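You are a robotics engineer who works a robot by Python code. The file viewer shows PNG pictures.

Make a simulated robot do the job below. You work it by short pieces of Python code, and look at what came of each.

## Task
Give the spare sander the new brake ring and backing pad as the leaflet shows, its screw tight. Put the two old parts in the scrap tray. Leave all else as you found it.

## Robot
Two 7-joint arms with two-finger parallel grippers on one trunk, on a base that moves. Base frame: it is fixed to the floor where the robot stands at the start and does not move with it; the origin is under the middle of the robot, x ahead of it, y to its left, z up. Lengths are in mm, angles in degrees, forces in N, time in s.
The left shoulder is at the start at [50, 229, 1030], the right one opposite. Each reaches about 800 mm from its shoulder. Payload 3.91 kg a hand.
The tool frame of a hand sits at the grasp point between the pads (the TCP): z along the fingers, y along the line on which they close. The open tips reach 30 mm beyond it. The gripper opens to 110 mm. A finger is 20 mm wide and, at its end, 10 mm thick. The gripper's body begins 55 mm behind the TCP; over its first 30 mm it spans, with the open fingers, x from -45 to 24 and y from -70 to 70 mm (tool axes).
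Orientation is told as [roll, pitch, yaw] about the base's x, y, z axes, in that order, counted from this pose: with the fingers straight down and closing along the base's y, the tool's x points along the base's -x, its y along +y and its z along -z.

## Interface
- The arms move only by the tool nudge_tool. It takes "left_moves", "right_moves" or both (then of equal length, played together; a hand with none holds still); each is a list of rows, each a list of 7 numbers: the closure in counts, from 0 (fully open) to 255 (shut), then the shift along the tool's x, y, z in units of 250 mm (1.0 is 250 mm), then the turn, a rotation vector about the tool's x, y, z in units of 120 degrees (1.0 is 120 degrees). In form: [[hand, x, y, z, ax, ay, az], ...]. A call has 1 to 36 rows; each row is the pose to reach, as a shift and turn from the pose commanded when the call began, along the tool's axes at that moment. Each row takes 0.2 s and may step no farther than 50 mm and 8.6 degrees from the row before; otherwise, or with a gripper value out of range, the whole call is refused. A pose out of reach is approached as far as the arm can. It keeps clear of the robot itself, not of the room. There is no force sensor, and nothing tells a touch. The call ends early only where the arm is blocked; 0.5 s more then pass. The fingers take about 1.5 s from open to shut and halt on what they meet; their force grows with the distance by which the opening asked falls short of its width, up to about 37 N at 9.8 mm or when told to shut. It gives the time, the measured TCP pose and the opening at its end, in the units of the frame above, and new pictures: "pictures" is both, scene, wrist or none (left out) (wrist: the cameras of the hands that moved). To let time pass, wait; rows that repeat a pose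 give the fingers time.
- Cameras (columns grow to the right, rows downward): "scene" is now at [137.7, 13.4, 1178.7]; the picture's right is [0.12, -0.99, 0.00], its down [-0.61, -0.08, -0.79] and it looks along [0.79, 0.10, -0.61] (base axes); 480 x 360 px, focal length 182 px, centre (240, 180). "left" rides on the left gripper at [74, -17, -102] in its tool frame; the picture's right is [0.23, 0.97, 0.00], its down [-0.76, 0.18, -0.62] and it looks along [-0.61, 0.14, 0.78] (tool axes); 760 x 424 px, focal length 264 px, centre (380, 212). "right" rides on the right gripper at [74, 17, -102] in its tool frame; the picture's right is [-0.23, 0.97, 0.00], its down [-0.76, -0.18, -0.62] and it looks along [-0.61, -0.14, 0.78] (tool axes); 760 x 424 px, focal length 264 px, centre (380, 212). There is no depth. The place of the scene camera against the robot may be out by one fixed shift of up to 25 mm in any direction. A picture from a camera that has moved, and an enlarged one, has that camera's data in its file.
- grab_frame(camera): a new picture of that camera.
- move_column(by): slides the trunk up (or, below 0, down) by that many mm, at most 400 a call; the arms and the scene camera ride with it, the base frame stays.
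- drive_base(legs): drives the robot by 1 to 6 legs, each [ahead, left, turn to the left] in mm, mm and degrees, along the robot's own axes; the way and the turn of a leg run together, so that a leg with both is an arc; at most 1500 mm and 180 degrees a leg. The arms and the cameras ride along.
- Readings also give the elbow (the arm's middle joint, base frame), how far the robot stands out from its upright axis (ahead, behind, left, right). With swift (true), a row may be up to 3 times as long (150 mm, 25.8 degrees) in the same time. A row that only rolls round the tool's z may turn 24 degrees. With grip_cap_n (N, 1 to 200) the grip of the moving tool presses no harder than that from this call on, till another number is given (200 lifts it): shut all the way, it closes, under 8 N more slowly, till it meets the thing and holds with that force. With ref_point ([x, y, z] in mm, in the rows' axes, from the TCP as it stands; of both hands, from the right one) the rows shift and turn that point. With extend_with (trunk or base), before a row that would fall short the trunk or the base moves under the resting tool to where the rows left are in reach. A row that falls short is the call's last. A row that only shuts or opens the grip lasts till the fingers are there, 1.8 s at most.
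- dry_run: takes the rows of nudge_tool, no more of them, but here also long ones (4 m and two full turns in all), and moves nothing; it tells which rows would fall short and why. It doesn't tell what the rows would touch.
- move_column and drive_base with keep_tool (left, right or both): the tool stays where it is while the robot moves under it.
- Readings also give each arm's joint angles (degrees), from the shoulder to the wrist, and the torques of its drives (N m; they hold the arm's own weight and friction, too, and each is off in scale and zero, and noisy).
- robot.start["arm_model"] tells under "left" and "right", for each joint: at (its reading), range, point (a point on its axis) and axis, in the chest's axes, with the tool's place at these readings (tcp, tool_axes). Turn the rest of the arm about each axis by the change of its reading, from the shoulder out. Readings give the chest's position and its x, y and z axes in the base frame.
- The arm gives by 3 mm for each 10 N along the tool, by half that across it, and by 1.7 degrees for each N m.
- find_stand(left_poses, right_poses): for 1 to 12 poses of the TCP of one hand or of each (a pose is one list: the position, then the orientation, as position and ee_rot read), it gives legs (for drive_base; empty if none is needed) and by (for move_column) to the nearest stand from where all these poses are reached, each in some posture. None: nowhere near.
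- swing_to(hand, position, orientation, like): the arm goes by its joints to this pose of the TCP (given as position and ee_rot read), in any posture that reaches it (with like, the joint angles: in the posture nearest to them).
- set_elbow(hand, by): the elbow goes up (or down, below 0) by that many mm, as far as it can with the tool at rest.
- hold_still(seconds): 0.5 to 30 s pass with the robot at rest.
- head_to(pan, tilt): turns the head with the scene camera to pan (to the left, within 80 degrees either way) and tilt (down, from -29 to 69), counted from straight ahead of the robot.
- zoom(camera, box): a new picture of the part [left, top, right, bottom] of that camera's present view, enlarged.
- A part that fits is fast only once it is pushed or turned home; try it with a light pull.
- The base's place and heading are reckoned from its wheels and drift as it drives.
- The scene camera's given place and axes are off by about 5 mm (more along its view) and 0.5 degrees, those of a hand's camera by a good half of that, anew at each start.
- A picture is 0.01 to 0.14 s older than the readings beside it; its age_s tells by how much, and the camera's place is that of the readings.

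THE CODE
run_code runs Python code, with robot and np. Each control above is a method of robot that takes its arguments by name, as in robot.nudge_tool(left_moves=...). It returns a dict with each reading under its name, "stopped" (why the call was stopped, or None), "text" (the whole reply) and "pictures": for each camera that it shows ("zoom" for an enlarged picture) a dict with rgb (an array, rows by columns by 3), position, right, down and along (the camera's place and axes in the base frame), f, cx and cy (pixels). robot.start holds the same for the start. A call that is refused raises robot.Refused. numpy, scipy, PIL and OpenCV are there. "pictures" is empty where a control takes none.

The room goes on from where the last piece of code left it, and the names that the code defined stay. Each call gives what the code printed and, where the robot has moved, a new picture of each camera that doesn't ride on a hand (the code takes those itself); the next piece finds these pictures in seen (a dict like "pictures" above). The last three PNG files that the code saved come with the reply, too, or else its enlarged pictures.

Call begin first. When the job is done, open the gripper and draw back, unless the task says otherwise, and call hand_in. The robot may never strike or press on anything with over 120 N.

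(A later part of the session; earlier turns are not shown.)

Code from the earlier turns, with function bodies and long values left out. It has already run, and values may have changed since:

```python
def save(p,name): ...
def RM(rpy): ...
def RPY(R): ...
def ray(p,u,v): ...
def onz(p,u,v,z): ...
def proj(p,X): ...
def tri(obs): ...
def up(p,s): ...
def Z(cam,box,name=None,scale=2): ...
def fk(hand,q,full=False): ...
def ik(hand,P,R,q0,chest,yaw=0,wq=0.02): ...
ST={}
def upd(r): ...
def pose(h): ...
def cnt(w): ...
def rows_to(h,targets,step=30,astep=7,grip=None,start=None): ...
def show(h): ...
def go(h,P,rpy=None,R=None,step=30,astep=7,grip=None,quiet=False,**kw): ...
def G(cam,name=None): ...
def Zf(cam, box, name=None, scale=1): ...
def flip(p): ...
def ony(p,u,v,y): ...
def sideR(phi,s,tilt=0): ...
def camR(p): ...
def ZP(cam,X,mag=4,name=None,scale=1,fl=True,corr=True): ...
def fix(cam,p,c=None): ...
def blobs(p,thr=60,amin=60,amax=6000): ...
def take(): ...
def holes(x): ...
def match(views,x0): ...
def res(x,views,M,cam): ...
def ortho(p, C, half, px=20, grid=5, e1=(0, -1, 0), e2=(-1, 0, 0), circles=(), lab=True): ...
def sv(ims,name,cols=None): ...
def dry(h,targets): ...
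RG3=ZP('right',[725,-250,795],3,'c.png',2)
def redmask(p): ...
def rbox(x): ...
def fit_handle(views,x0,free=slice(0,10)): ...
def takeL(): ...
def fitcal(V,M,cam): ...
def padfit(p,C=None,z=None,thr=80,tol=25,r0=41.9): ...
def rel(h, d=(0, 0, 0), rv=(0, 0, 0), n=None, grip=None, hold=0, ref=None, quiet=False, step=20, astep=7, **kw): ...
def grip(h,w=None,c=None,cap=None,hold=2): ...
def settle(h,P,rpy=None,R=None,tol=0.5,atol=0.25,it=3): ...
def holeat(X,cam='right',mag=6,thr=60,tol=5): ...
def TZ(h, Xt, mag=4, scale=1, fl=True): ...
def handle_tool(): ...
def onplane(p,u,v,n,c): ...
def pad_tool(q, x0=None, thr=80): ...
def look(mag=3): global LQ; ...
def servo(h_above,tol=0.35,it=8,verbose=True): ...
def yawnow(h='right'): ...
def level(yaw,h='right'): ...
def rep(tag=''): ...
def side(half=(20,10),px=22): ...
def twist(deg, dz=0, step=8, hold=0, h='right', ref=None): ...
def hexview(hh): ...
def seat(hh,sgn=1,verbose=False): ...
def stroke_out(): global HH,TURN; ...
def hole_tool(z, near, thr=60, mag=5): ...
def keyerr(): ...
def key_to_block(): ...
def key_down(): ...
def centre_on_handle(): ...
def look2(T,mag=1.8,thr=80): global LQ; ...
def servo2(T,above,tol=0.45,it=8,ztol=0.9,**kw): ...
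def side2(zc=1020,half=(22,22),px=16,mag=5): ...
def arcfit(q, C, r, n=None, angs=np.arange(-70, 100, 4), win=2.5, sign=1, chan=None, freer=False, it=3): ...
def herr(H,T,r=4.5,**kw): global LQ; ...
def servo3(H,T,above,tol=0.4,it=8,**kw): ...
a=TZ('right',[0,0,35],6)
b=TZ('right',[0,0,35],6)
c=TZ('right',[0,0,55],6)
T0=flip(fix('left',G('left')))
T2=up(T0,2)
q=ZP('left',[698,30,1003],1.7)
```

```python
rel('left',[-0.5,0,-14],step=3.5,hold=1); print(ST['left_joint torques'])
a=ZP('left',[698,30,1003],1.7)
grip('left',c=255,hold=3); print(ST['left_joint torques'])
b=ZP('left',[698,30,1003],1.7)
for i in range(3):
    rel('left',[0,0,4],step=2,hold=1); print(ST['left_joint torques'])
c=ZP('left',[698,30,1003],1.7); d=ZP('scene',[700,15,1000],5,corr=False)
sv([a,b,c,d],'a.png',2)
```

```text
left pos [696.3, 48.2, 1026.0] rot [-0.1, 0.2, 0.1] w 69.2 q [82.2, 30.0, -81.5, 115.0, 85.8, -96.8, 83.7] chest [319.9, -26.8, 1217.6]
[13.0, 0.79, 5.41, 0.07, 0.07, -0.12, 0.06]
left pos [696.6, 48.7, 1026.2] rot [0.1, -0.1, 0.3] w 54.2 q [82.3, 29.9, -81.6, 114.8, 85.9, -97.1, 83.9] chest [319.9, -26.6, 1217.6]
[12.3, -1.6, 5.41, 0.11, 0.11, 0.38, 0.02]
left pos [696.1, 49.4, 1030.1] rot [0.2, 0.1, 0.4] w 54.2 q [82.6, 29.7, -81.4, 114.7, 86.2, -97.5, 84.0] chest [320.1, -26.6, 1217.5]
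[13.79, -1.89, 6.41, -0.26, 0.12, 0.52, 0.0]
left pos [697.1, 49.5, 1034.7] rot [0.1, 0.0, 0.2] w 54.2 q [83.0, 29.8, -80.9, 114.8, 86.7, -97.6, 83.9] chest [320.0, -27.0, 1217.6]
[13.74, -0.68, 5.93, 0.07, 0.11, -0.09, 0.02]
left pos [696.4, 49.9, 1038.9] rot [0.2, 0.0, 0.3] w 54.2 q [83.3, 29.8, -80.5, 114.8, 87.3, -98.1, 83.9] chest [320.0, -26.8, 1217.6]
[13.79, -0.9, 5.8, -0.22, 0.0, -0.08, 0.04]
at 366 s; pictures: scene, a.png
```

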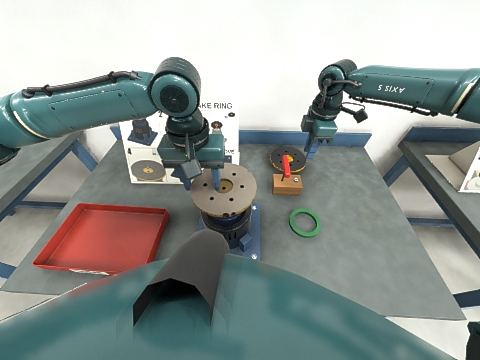

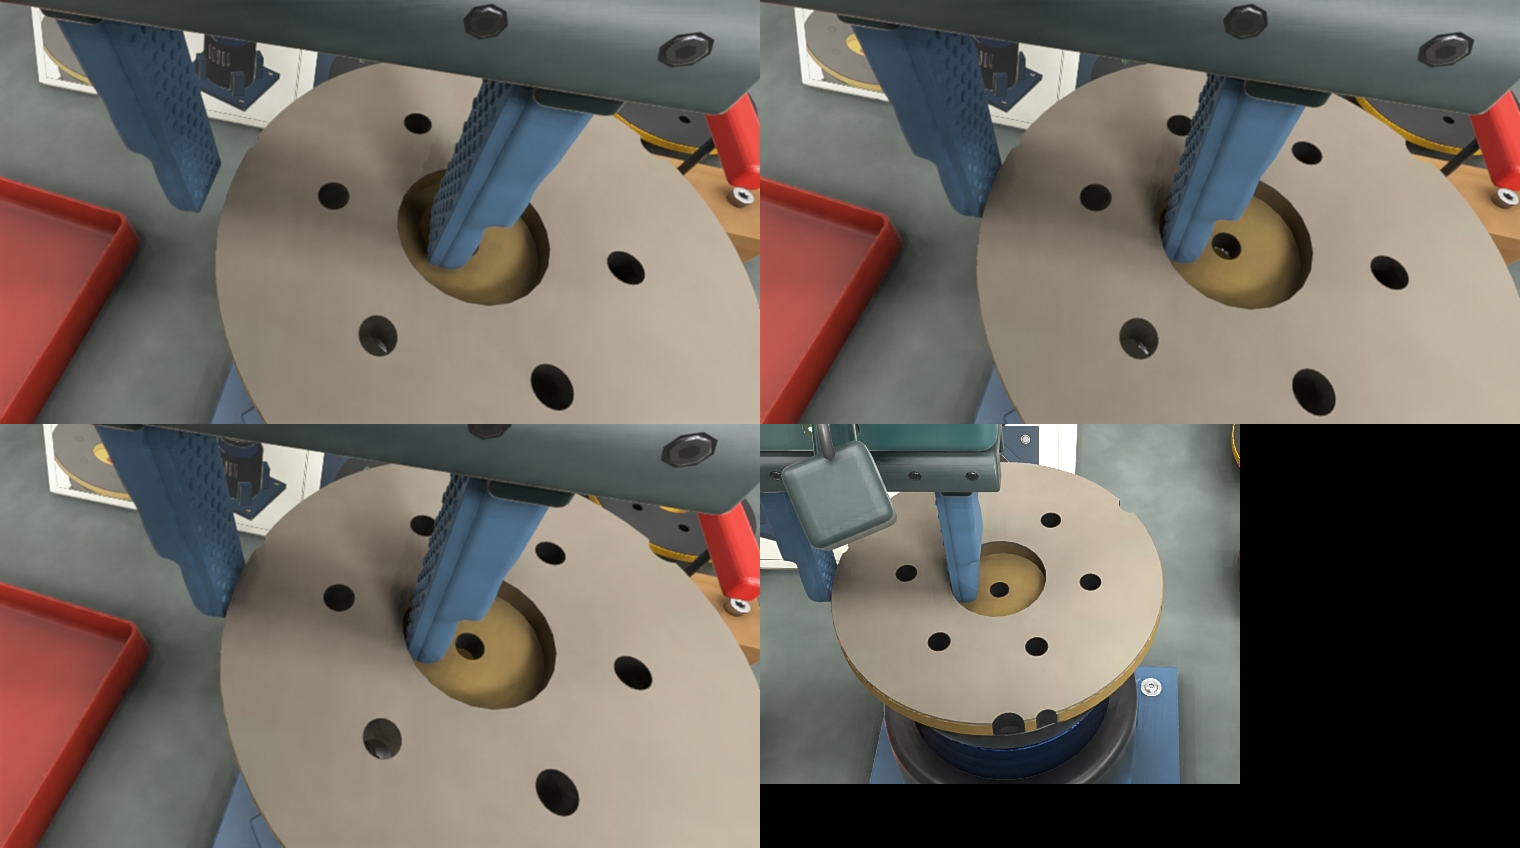

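```python
rel('left',[0,0,40],step=8,quiet=True); rel('left',[0,0,80],step=15)
S1=ZP('scene',[701,14,975],6,'b.png',2,corr=False)
go('right',[800,-290,1020],[0,0,-180],quiet=True); go('right',[760,-290,1020],[0,0,-90],quiet=True); go('right',[740,-290,1020],[0,0,0],grip=0)
if dry('right',[([740,-220,1020],RM([45,0,0])),([740,-150,1000],RM([90,0,0]))]):
    go('right',[740,-220,1020],[45,0,0],quiet=True); go('right',[740,-150,1000],[90,0,0])
    U1=ZP('right',[698,2,1112],3,None,2); sv(np.rot90(U1['rgb'],-1),'a.png')
```

```text
left pos [697.4, 47.1, 1158.5] rot [0.2, 0.0, 0.3] w 54.2 q [100.6, 28.2, -77.9, 109.5, 104.8, -102.8, 83.6] chest [320.1, -27.3, 1220.8]
right pos [740.2, -290.6, 1020.8] rot [0.1, 0.2, -0.1] w 109.9 q [95.0, 61.2, -98.3, 113.0, -89.1, 85.5, -127.7] chest [321.2, -26.8, 1222.2]
every row is in reach
right pos [740.1, -148.0, 999.1] rot [90.3, 0.0, 0.4] w 109.9 q [14.3, 36.4, -20.4, 96.1, -53.1, 69.7, -173.1] chest [320.4, -28.2, 1218.9]
at 381 s; pictures: scene, b.png, a.png
```

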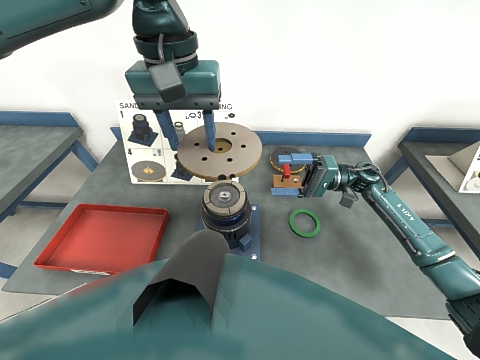

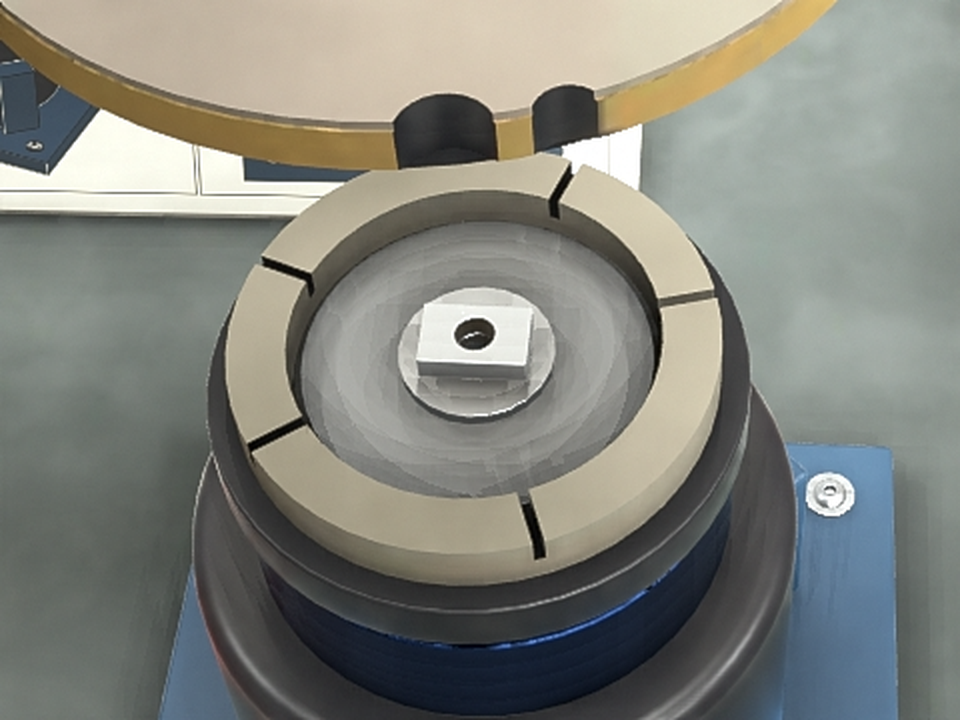

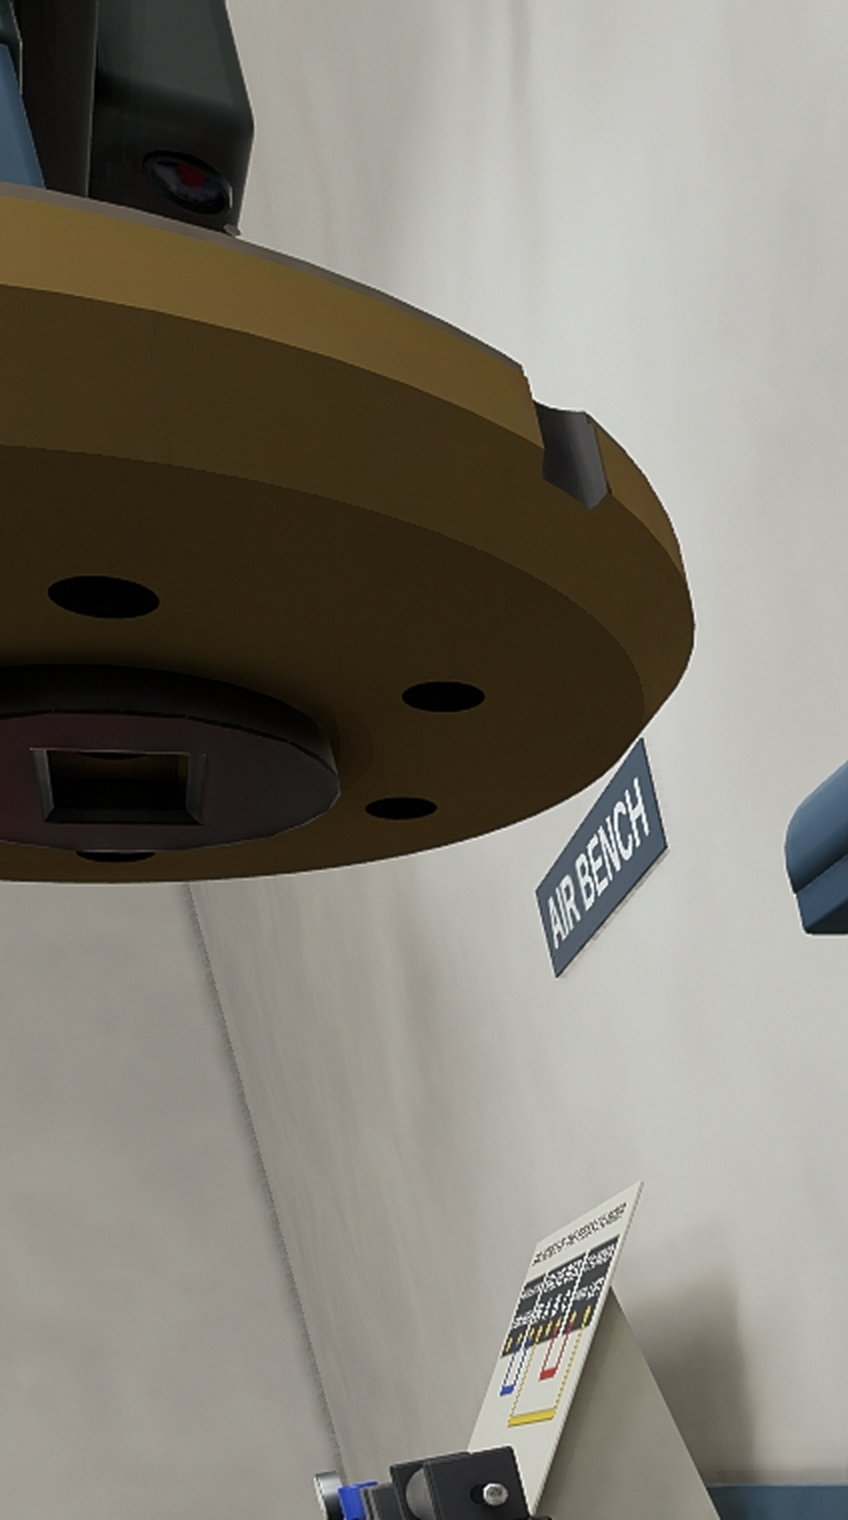

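```python
rel('left',[45,0,0],step=15)
U2=ZP('right',[742,1,1108],3,None,2)
Pl=pose('left')[0]; print(Pl)
sv([ortho(U2,[742,1,1135-28],(55,55),7,5),ortho(U2,[742,1,1135-22],(55,55),7,5)],'a.png')
V=ZP('right',[697,2,975],3,None,2); d=np.r_[697,2,0]-np.r_[V['position'][:2],0]; d/=np.linalg.norm(d); e1=np.cross(d,[0,0,1]); print(V['position'])
sv(ortho(V,[697,2,975],(62,25),12,5,e1=e1,e2=(0,0,-1)),'b.png')
d=np.r_[742,1,0]-np.r_[U2['position'][:2],0]; d/=np.linalg.norm(d); e1=np.cross(d,[0,0,1])
sv(ortho(U2,[742,1,1120],(85,45),8,5,e1=e1,e2=(0,0,-1)),'c.png')
```

```text
left pos [742.3, 51.1, 1156.9] rot [-0.3, -0.2, 0.3] w 54.2 q [102.4, 27.0, -81.4, 100.2, 103.4, -101.4, 75.0] chest [320.9, -27.2, 1217.6]
[ 742.3   51.1 1156.9]
[ 664.29 -252.92 1017.28]
at 382 s; pictures: scene, a.png, b.png, c.png
```

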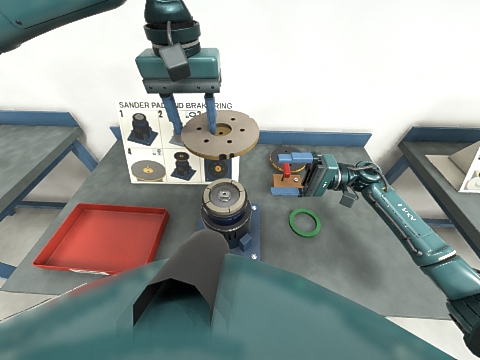

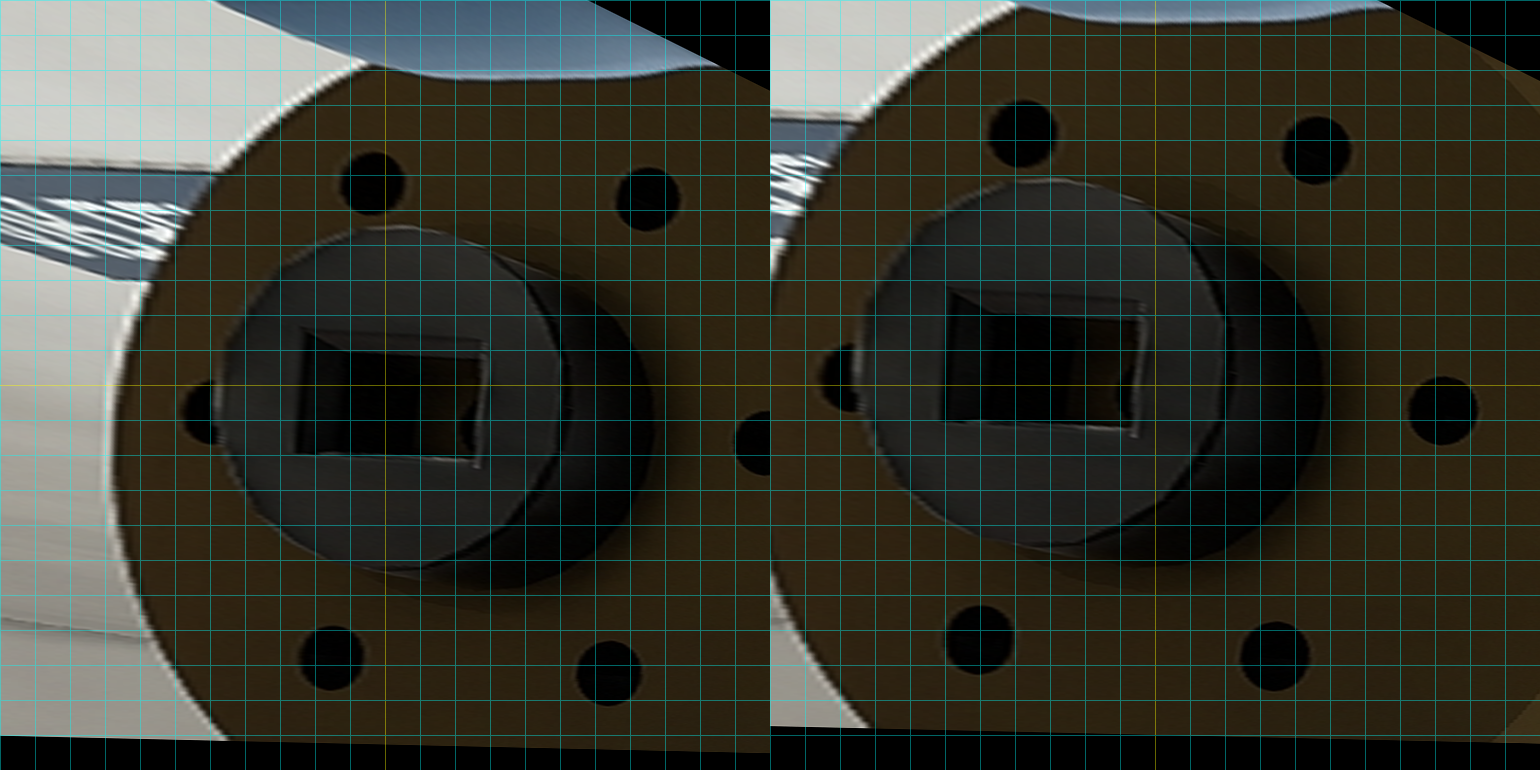

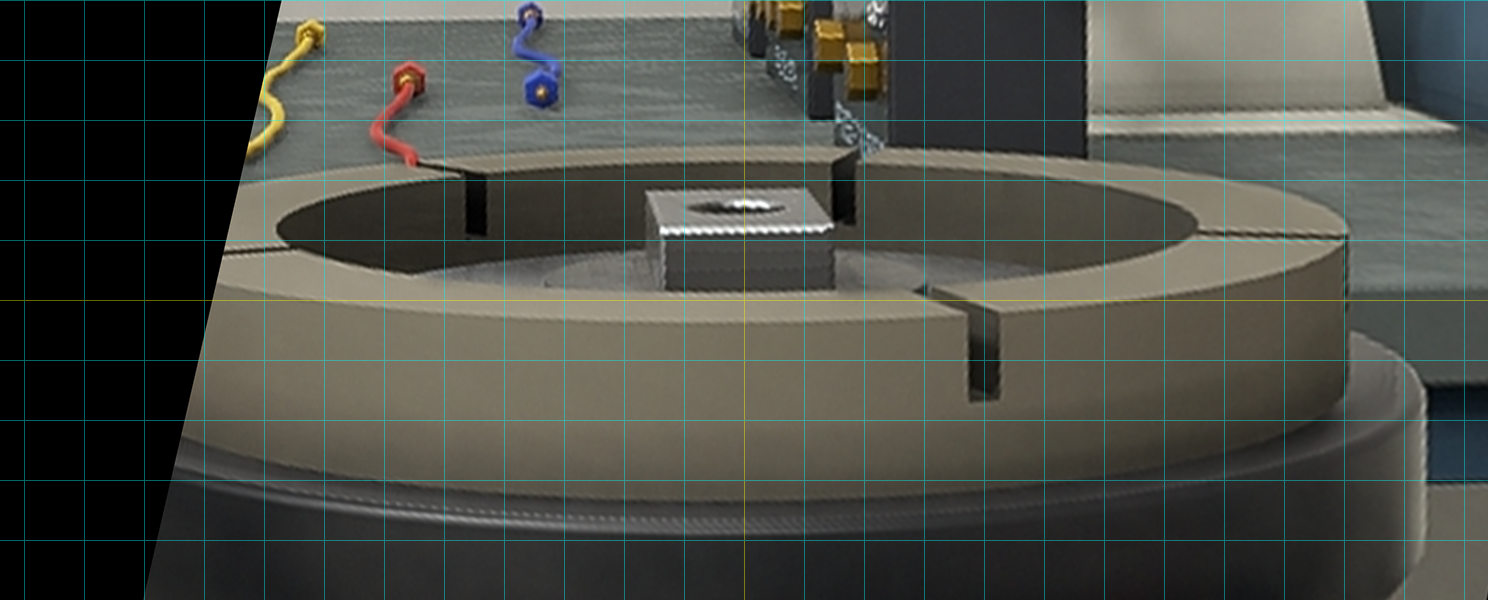

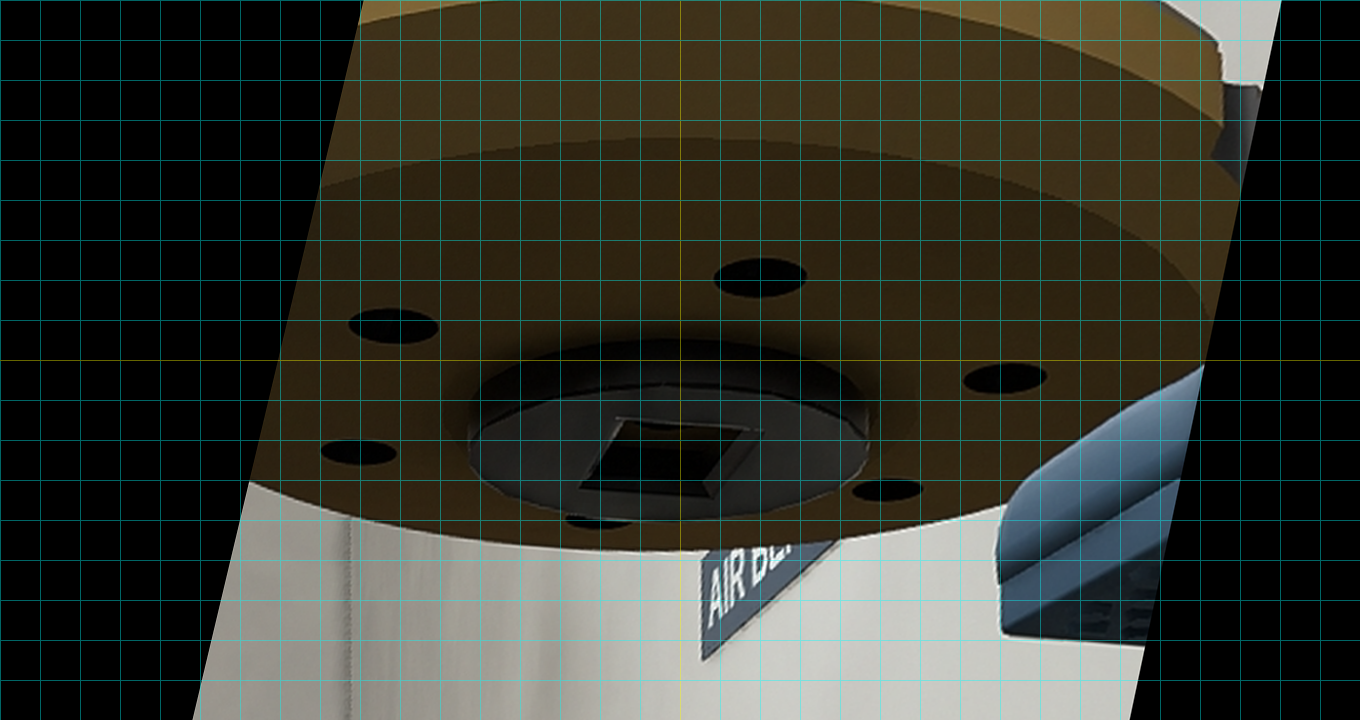

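```python
if dry('left',[([700,300,1150],RM([0,0,-10])),([662,350,1050],RM([0,0,-10])),([662,350,835],None)]):
    go('left',[700,300,1150],[0,0,-10],step=20,quiet=True); go('left',[655,350,1050],[0,0,-10],step=20,quiet=True); go('left',[655,350,865],[0,0,-10],step=20)
a=flip(fix('left',G('left'))); b=ZP('scene',[665,340,800],2.5,corr=False); sv([a,b],'a.png')
```

```text
every row is in reach
left pos [655.0, 349.5, 867.5] rot [0.0, -0.2, -9.9] w 54.2 q [67.6, 79.7, -97.9, 115.1, 72.5, -65.0, 29.0] chest [322.1, -27.2, 1220.6]
at 390 s; pictures: scene, a.png
```

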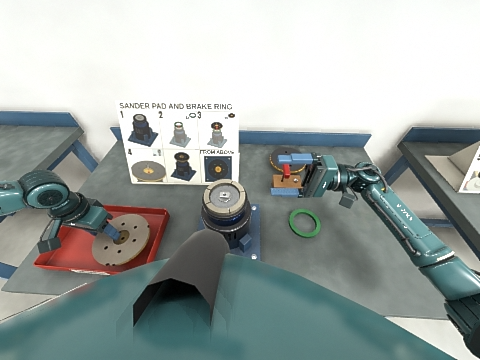

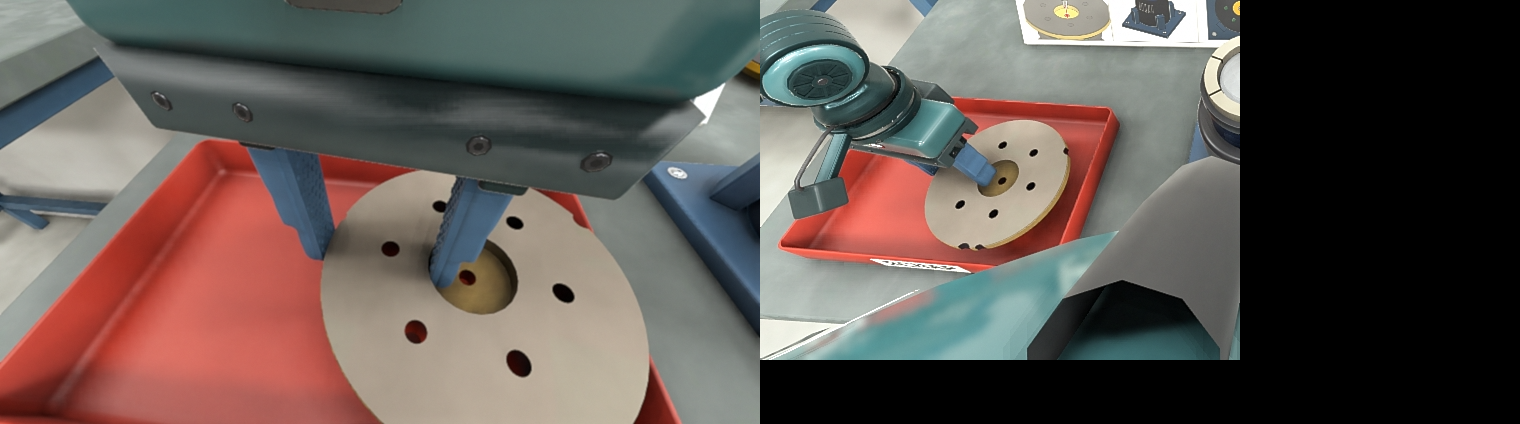

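```python
rel('left',[14,0,0],quiet=True); rel('left',[0,0,-22],step=5)
for i in range(4):
    z0=ST['left_position'][2]; rel('left',[0,0,-3],quiet=True,hold=1); print(ST['left_position'],ST['left_ee_rot'],ST['left_joint torques'])
    if ST['left_position'][2]<835.5: break
a=flip(fix('left',G('left'))); b=ZP('scene',[665,340,800],2.5,corr=False); sv([a,b],'a.png')
```

```text
left pos [670.9, 350.3, 844.2] rot [0.0, -0.2, -9.9] w 54.2 q [65.6, 75.7, -98.0, 109.7, 72.1, -62.6, 28.3] chest [322.2, -27.1, 1220.6]
[671.3, 350.3, 841.4] [-0.1, -0.2, -9.9] [8.04, 3.19, 4.89, 0.5, 0.03, 0.02, 0.04]
[671.8, 351.0, 838.7] [0.0, -0.2, -9.9] [8.17, 2.92, 4.82, 0.51, 0.06, 0.0, 0.04]
[671.8, 350.2, 835.9] [0.0, -0.2, -9.9] [8.47, 3.31, 4.8, 0.78, 0.07, -0.01, 0.0]
[671.0, 350.9, 833.5] [-0.1, -0.2, -9.9] [7.91, 3.22, 4.61, 0.79, -0.04, -0.06, 0.03]
at 394 s; pictures: scene, a.png
```

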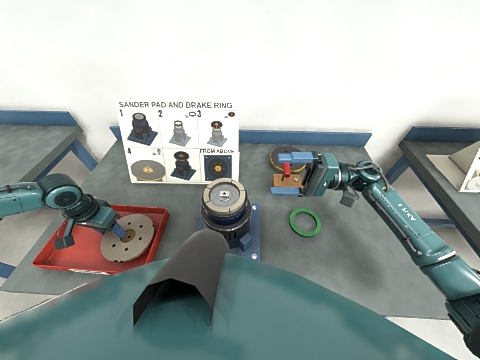

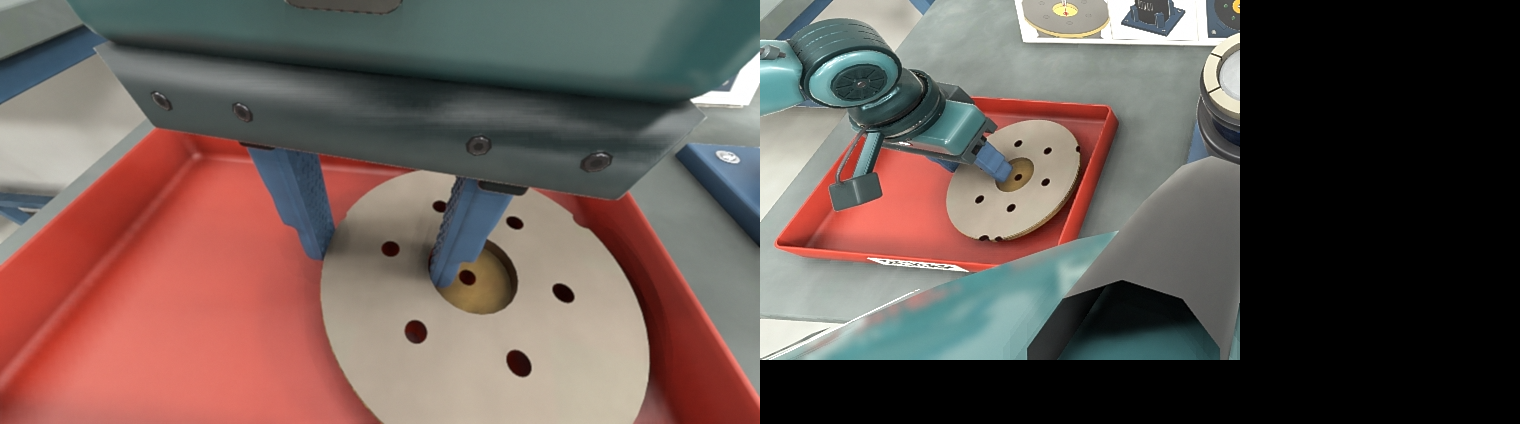

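```python
rel('left',[0,0,-1.5],quiet=True,hold=1); print(ST['left_position'],ST['left_ee_rot'],ST['left_joint torques'])
grip('left',w=72); a=flip(fix('left',G('left')))
rel('left',[0,0,30],step=8,quiet=True); b=flip(fix('left',G('left')))
go('left',[670,350,1060],[0,0,-10],quiet=True)
go('left',[698,3,1060],[0,0,-10],grip=0,quiet=True); go('left',[698,3,1025],[0,0,0],step=10)
q=ZP('left',[698,2.8,979],1.8)
C,r_,f=arcfit(q,[698,2.8,979],50,angs=np.arange(-180,180,4),win=4,sign=-1,freer=True); print(C,r_,f)
sv([a,b,ortho(q,[698,2.8,979],(70,58),4,10,circles=(50,38)),q],'a.png',2)
```

```text
[671.0, 351.0, 833.5] [-0.2, -0.1, -9.9] [7.85, 3.31, 4.5, 0.67, 0.09, -0.02, 0.0]
left pos [672.1, 350.5, 832.7] rot [0.3, 0.1, -10.0] w 72.1 q [70.3, 74.4, -104.8, 108.7, 72.1, -60.4, 29.2] chest [321.8, -27.8, 1216.1]
left pos [698.2, 2.4, 1023.5] rot [-0.2, 0.1, -0.4] w 110.0 q [88.2, 21.6, -89.2, 109.4, 88.6, -90.5, 86.6] chest [320.8, -27.1, 1219.5]
[700.22   2.86 979.  ] 50.54458027894159 0.9102564102564102
at 403 s; pictures: scene, a.png
```

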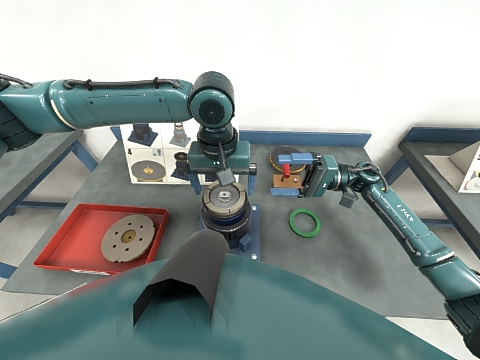

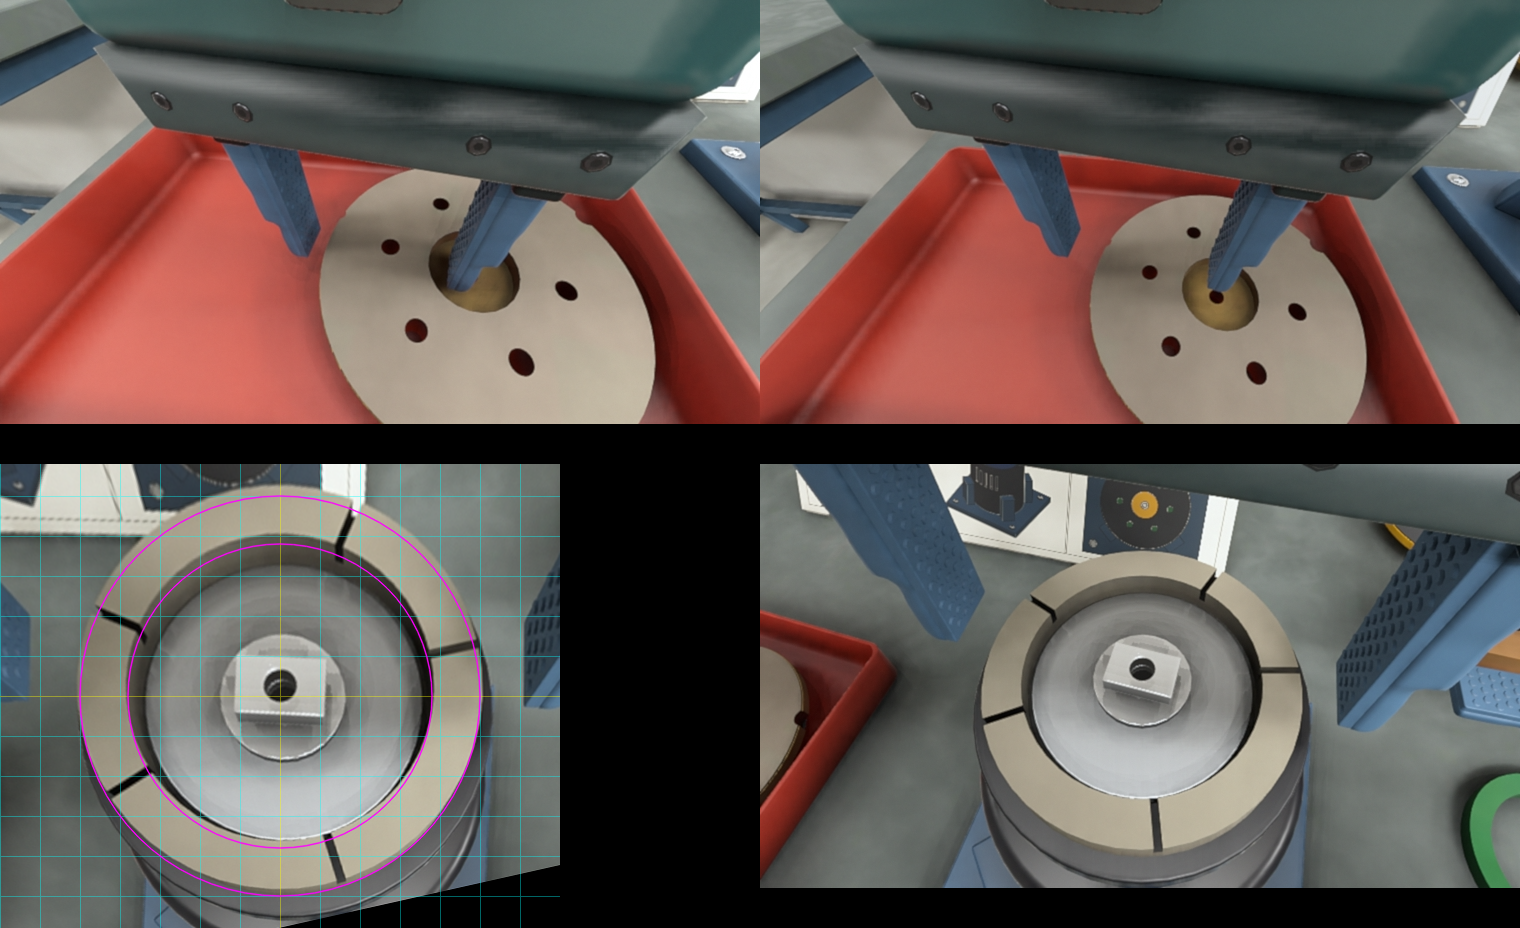

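```python
def rside(C=(697,2,980),half=(75,28),px=9,mag=2.2):
    V=ZP('right',C,mag,None,1); d=np.r_[C[:2],0]-np.r_[V['position'][:2],0]; d/=np.linalg.norm(d); e1=np.cross(d,[0,0,1])
    return ortho(V,C,half,px,5,e1=e1,e2=(0,0,-1))
rel('left',[1,0.4,-12],step=4,hold=1); rel('left',[0,0,-10],step=3,hold=1)
a=rside(half=(40,28)); b=ZP('left',[698,2.8,979],1.8)
sv([a,b],'a.png')
```

```text
left pos [700.3, 2.5, 1011.7] rot [-0.2, 0.1, -0.5] w 110.0 q [87.5, 21.6, -91.0, 108.9, 87.3, -88.7, 86.1] chest [321.4, -27.2, 1220.8]
left pos [698.7, 2.9, 1001.7] rot [-0.2, 0.1, -0.5] w 110.0 q [86.5, 21.6, -91.7, 108.7, 86.1, -88.0, 86.0] chest [321.4, -27.2, 1220.8]
at 405 s; pictures: scene, a.png
```

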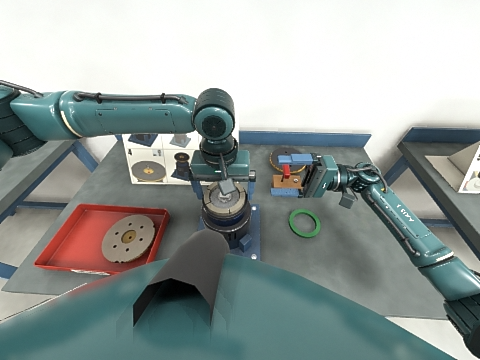

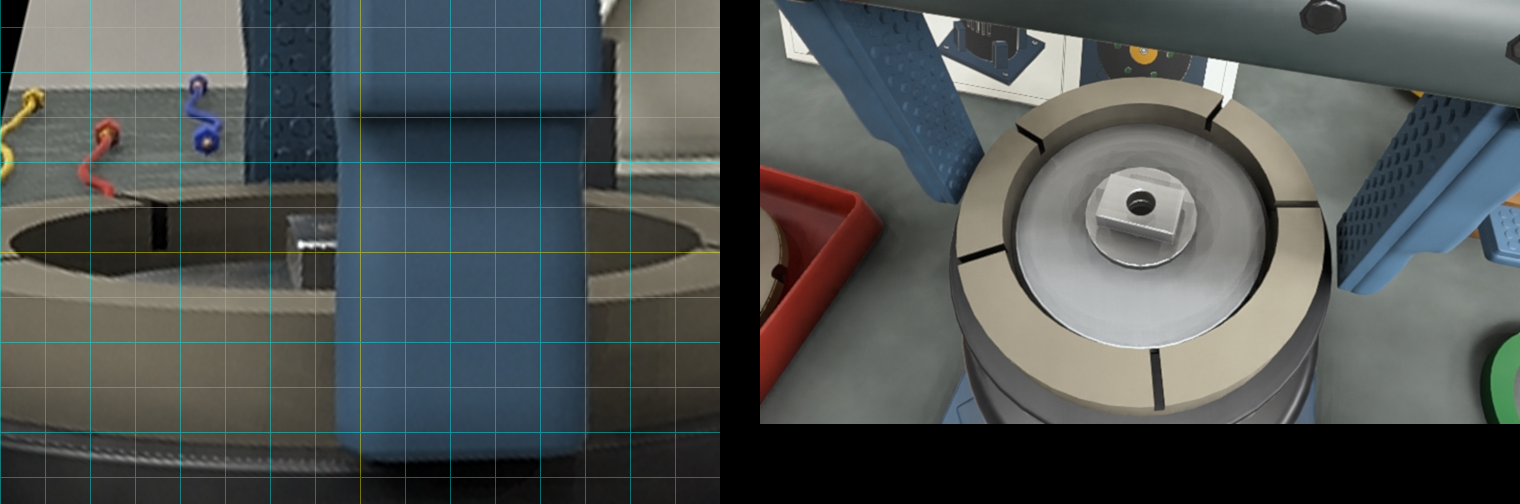

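```python
rel('left',[0,0,1],quiet=True,hold=1)
grip('left',c=255,cap=25,hold=4)
for i in range(3):
    rel('left',[0,0,4],step=2,hold=1,quiet=True); print(ST['left_position'],ST['left_gripper_width'],ST['left_joint torques'])
rel('left',[0,0,20],step=5)
a=rside(half=(62,35),px=6); b=ZP('left',[698,2.8,990],1.8)
sv([a,b],'a.png')
```

```text
left pos [698.4, 2.4, 1003.1] rot [-0.2, 0.0, -0.6] w 98.9 q [86.6, 21.6, -91.6, 109.0, 86.2, -88.1, 86.2] chest [321.4, -27.2, 1220.8]
[697.3, 2.7, 1006.1] 98.9 [13.86, 0.32, 5.79, -0.13, 0.1, -0.14, 0.02]
[699.0, 2.9, 1010.3] 98.9 [13.93, -0.9, 5.7, -0.63, 0.07, -0.08, -0.01]
[699.3, 1.2, 1014.6] 98.9 [13.76, -0.77, 5.65, -0.38, 0.07, -0.14, 0.05]
left pos [699.2, 2.1, 1034.6] rot [-0.2, 0.0, -0.5] w 98.9 q [89.3, 21.7, -88.7, 109.2, 89.8, -91.0, 86.3] chest [321.4, -27.2, 1220.8]
at 411 s; pictures: scene, a.png
```

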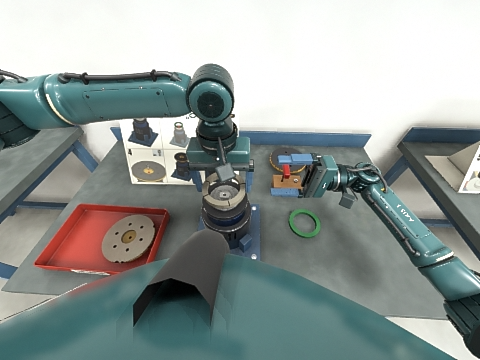

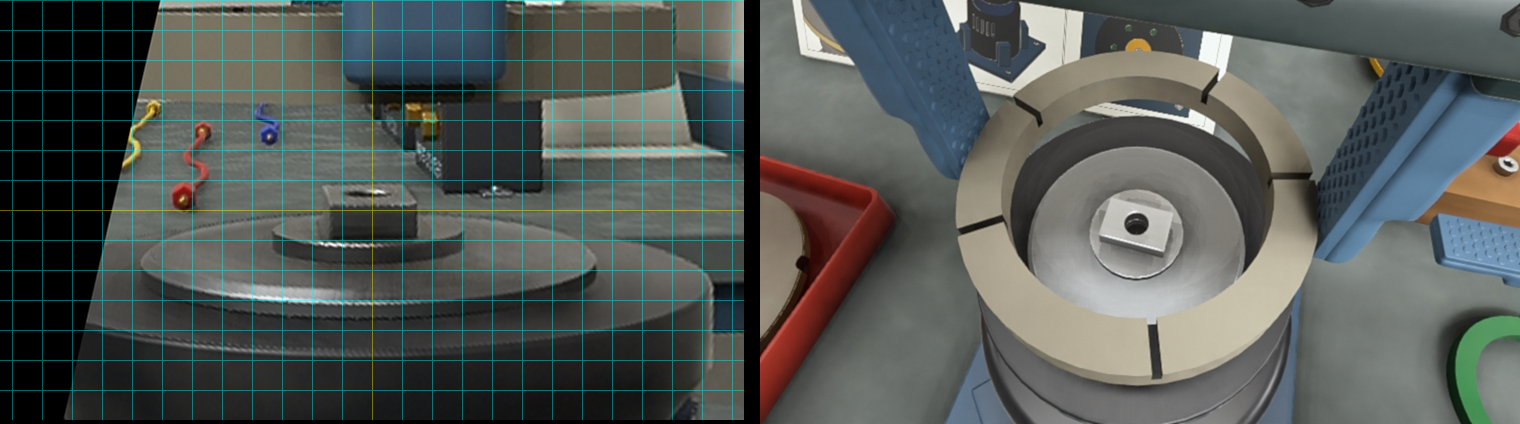

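```python
rel('left',[0,0,25],quiet=True)
if dry('left',[([690,300,1060],RM([0,0,-50])),([675,447,1000],RM([0,0,-94])),([675,447,815],None)]):
    go('left',[690,300,1060],[0,0,-50],step=25,quiet=True); go('left',[675,447,1000],[0,0,-94],step=25,quiet=True); go('left',[675,447,850],[0,0,-94],step=20)
a=flip(fix('left',G('left'))); b=ZP('scene',[665,370,800],2.5,corr=False); sv([a,b],'a.png')
```

```text
every row is in reach
left pos [672.4, 449.9, 850.6] rot [-0.2, -0.1, -94.1] w 98.9 q [67.0, 82.1, -98.4, 97.4, 82.1, -59.8, -77.0] chest [321.8, -27.3, 1221.2]
at 419 s; pictures: scene, a.png
```

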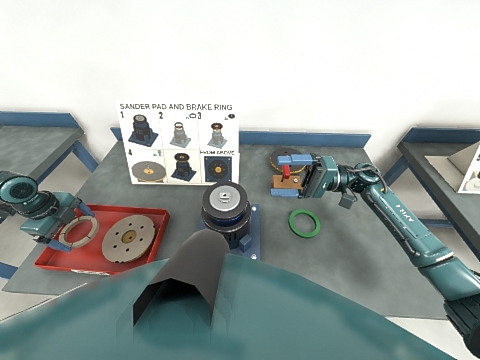

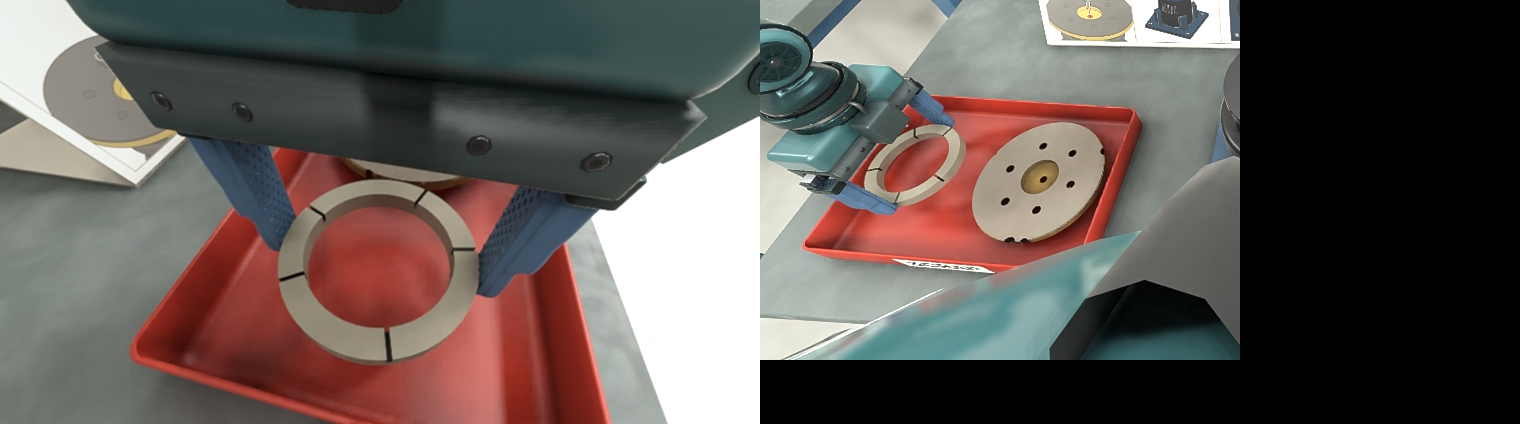

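```python
rel('left',[1,-4,-28],step=6,hold=1)
while ST['left_position'][2]>817.2:
    rel('left',[0,0,-min(3,ST['left_position'][2]-815.8)],quiet=True,hold=1); print(ST['left_position'],ST['left_ee_rot'],ST['left_joint torques'])
grip('left',c=0,cap=200); rel('left',[0,0,60],step=12,quiet=True)
a=flip(fix('left',G('left')))
go('left',[675,430,1020],[0,0,-60],quiet=True); go('left',[680,380,1050],[0,0,0],quiet=True)
if dry('left',[([696,260,1040],RM([-50,0,0])),([696,185,985],RM([-90,0,0]))]):
    go('left',[696,260,1040],[-50,0,0],quiet=True); go('left',[696,185,985],[-90,0,0])
b=ZP('scene',[665,370,800],2.5,corr=False); sv([a,b],'a.png')
```

```text
left pos [675.2, 446.1, 825.5] rot [-0.3, 0.0, -94.1] w 98.9 q [64.2, 78.8, -99.4, 94.3, 81.3, -56.2, -76.1] chest [321.9, -27.3, 1221.2]
[675.3, 445.9, 820.0] [-0.2, -0.1, -94.2] [7.65, 5.72, 4.68, -0.18, -0.04, -0.03, 0.08]
[674.1, 445.8, 817.9] [-0.2, -0.1, -94.2] [8.0, 5.74, 4.73, -0.07, -0.06, -0.06, 0.08]
[675.1, 445.9, 817.3] [-0.2, -0.1, -94.1] [6.92, 5.53, 4.32, 0.1, 0.15, -0.03, 0.02]
[675.2, 445.9, 817.3] [-0.2, -0.1, -94.1] [5.97, 5.2, 3.83, 0.21, -0.01, 0.25, 0.05]
[675.2, 445.9, 817.3] [-0.2, 0.0, -94.1] [5.11, 4.7, 2.76, 0.3, 0.16, 0.16, -0.03]
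[675.2, 445.9, 817.3] [-0.2, 0.0, -94.1] [3.97, 4.48, 2.22, 0.2, 0.01, 0.13, 0.08]
[675.2, 445.9, 817.3] [-0.2, 0.0, -94.1] [3.34, 3.37, 1.81, -0.27, -0.09, 0.35, 0.13]
[675.2, 445.9, 817.3] [-0.2, 0.0, -94.1] [1.95, 1.98, 0.94, -0.43, 0.02, 0.59, 0.04]
[675.2, 445.9, 817.3] [-0.2, 0.0, -94.1] [2.15, 2.32, 0.5, -0.32, -0.03, 0.57, 0.1]
[675.2, 445.8, 817.0] [-0.1, 0.2, -94.0] [1.33, 1.39, 0.0, -0.45, -0.12, 0.74, 0.1]
left pos [676.1, 445.3, 813.5] rot [0.0, 0.1, -93.9] w 109.6 q [62.7, 77.6, -99.4, 92.7, 81.2, -54.4, -76.2] chest [320.2, -28.5, 1221.9]
every row is in reach
left pos [696.6, 186.6, 986.4] rot [-89.8, 0.0, -0.2] w 110.0 q [26.0, 65.6, -52.7, 95.3, 163.5, -66.5, -22.4] chest [320.1, -26.6, 1222.2]
at 435 s; pictures: scene, a.png
```

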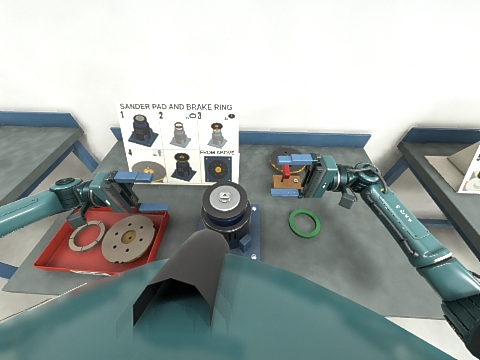

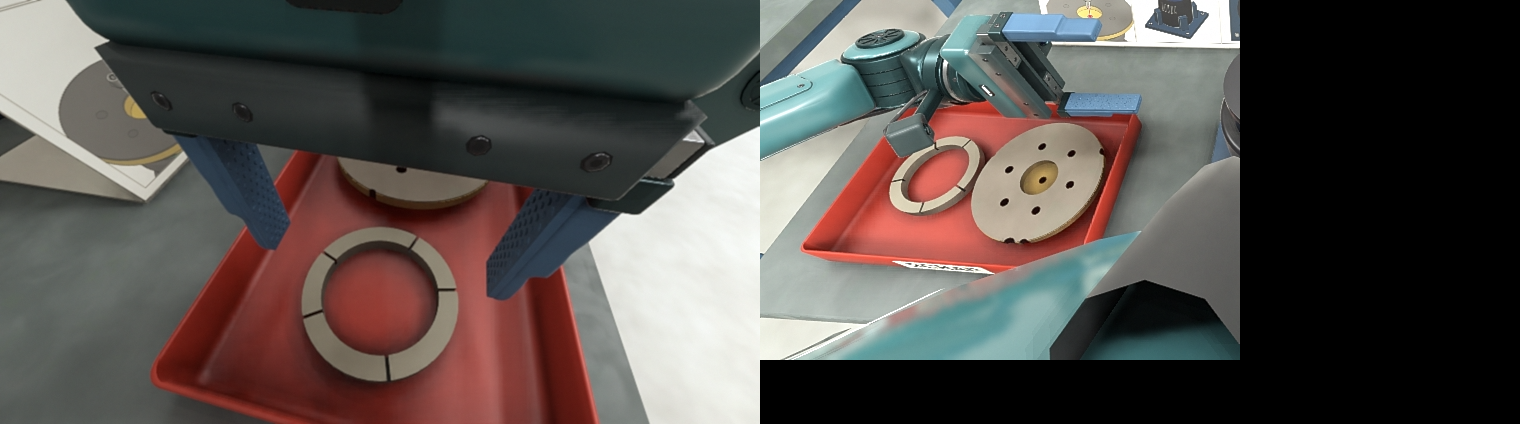

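```python
C0=onz(RG3,763,430,797); print(C0)
C,r_,f=arcfit(RG3,C0,50,angs=np.arange(-180,180,4),win=5,sign=-1,chan=(-.5,1,-.5),freer=True); print(C,r_,f)
go('right',[740,-220,1020],[45,0,0],quiet=True); go('right',[725,-250,1000],[0,0,0],quiet=True)
go('right',[C[0],C[1],875],[0,0,0],step=20)
RG4=ZP('right',C,2,None,2)
for z in (793,795,797):
  for p in (RG3,RG4):
    print(z,arcfit(p,[C[0],C[1],z],50,angs=np.arange(-180,180,4),win=4,sign=-1,chan=(-.5,1,-.5),freer=True),arcfit(p,[C[0],C[1],z],38,angs=np.arange(-180,180,4),win=4,sign=1,chan=(-.5,1,-.5),freer=True))
sv(RG4,'a.png')
```

```text
[ 727.97 -248.13  797.  ]
[ 726.03 -247.95  797.  ] 49.666509814242154 0.9111111111111111
right pos [725.8, -244.5, 871.8] rot [0.2, 0.2, -0.1] w 109.9 q [47.8, 50.0, -67.3, 108.9, -117.8, 87.7, -125.2] chest [321.5, -27.1, 1220.8]
793 (array([ 723.04, -248.62,  793.  ]), np.float64(50.36965328714766), np.float64(0.9222222222222223)) (array([ 723.06, -248.52,  793.  ]), np.float64(38.276799239174174), np.float64(0.9444444444444444))
793 (array([ 724.67, -246.32,  793.  ]), np.float64(50.24118959144317), np.float64(0.9666666666666667)) (array([ 724.64, -246.31,  793.  ]), np.float64(38.21090143409528), np.float64(0.9444444444444444))
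795 (array([ 724.54, -248.28,  795.  ]), np.float64(50.01589868656538), np.float64(0.9111111111111111)) (array([ 724.56, -248.19,  795.  ]), np.float64(38.00827422662974), np.float64(0.9333333333333333))
795 (array([ 723.87, -246.1 ,  795.  ]), np.float64(49.69845790403022), np.float64(0.9666666666666667)) (array([ 723.84, -246.09,  795.  ]), np.float64(37.797609108545245), np.float64(0.9444444444444444))
797 (array([ 726.03, -247.95,  797.  ]), np.float64(49.665192521288546), np.float64(0.9222222222222223)) (array([ 726.06, -247.85,  797.  ]), np.float64(37.7383601795693), np.float64(0.9444444444444444))
797 (array([ 723.06, -245.87,  797.  ]), np.float64(49.15490691184831), np.float64(0.9666666666666667)) (array([ 723.03, -245.87,  797.  ]), np.float64(37.37777080535773), np.float64(0.9444444444444444))
at 441 s; pictures: scene, a.png
```

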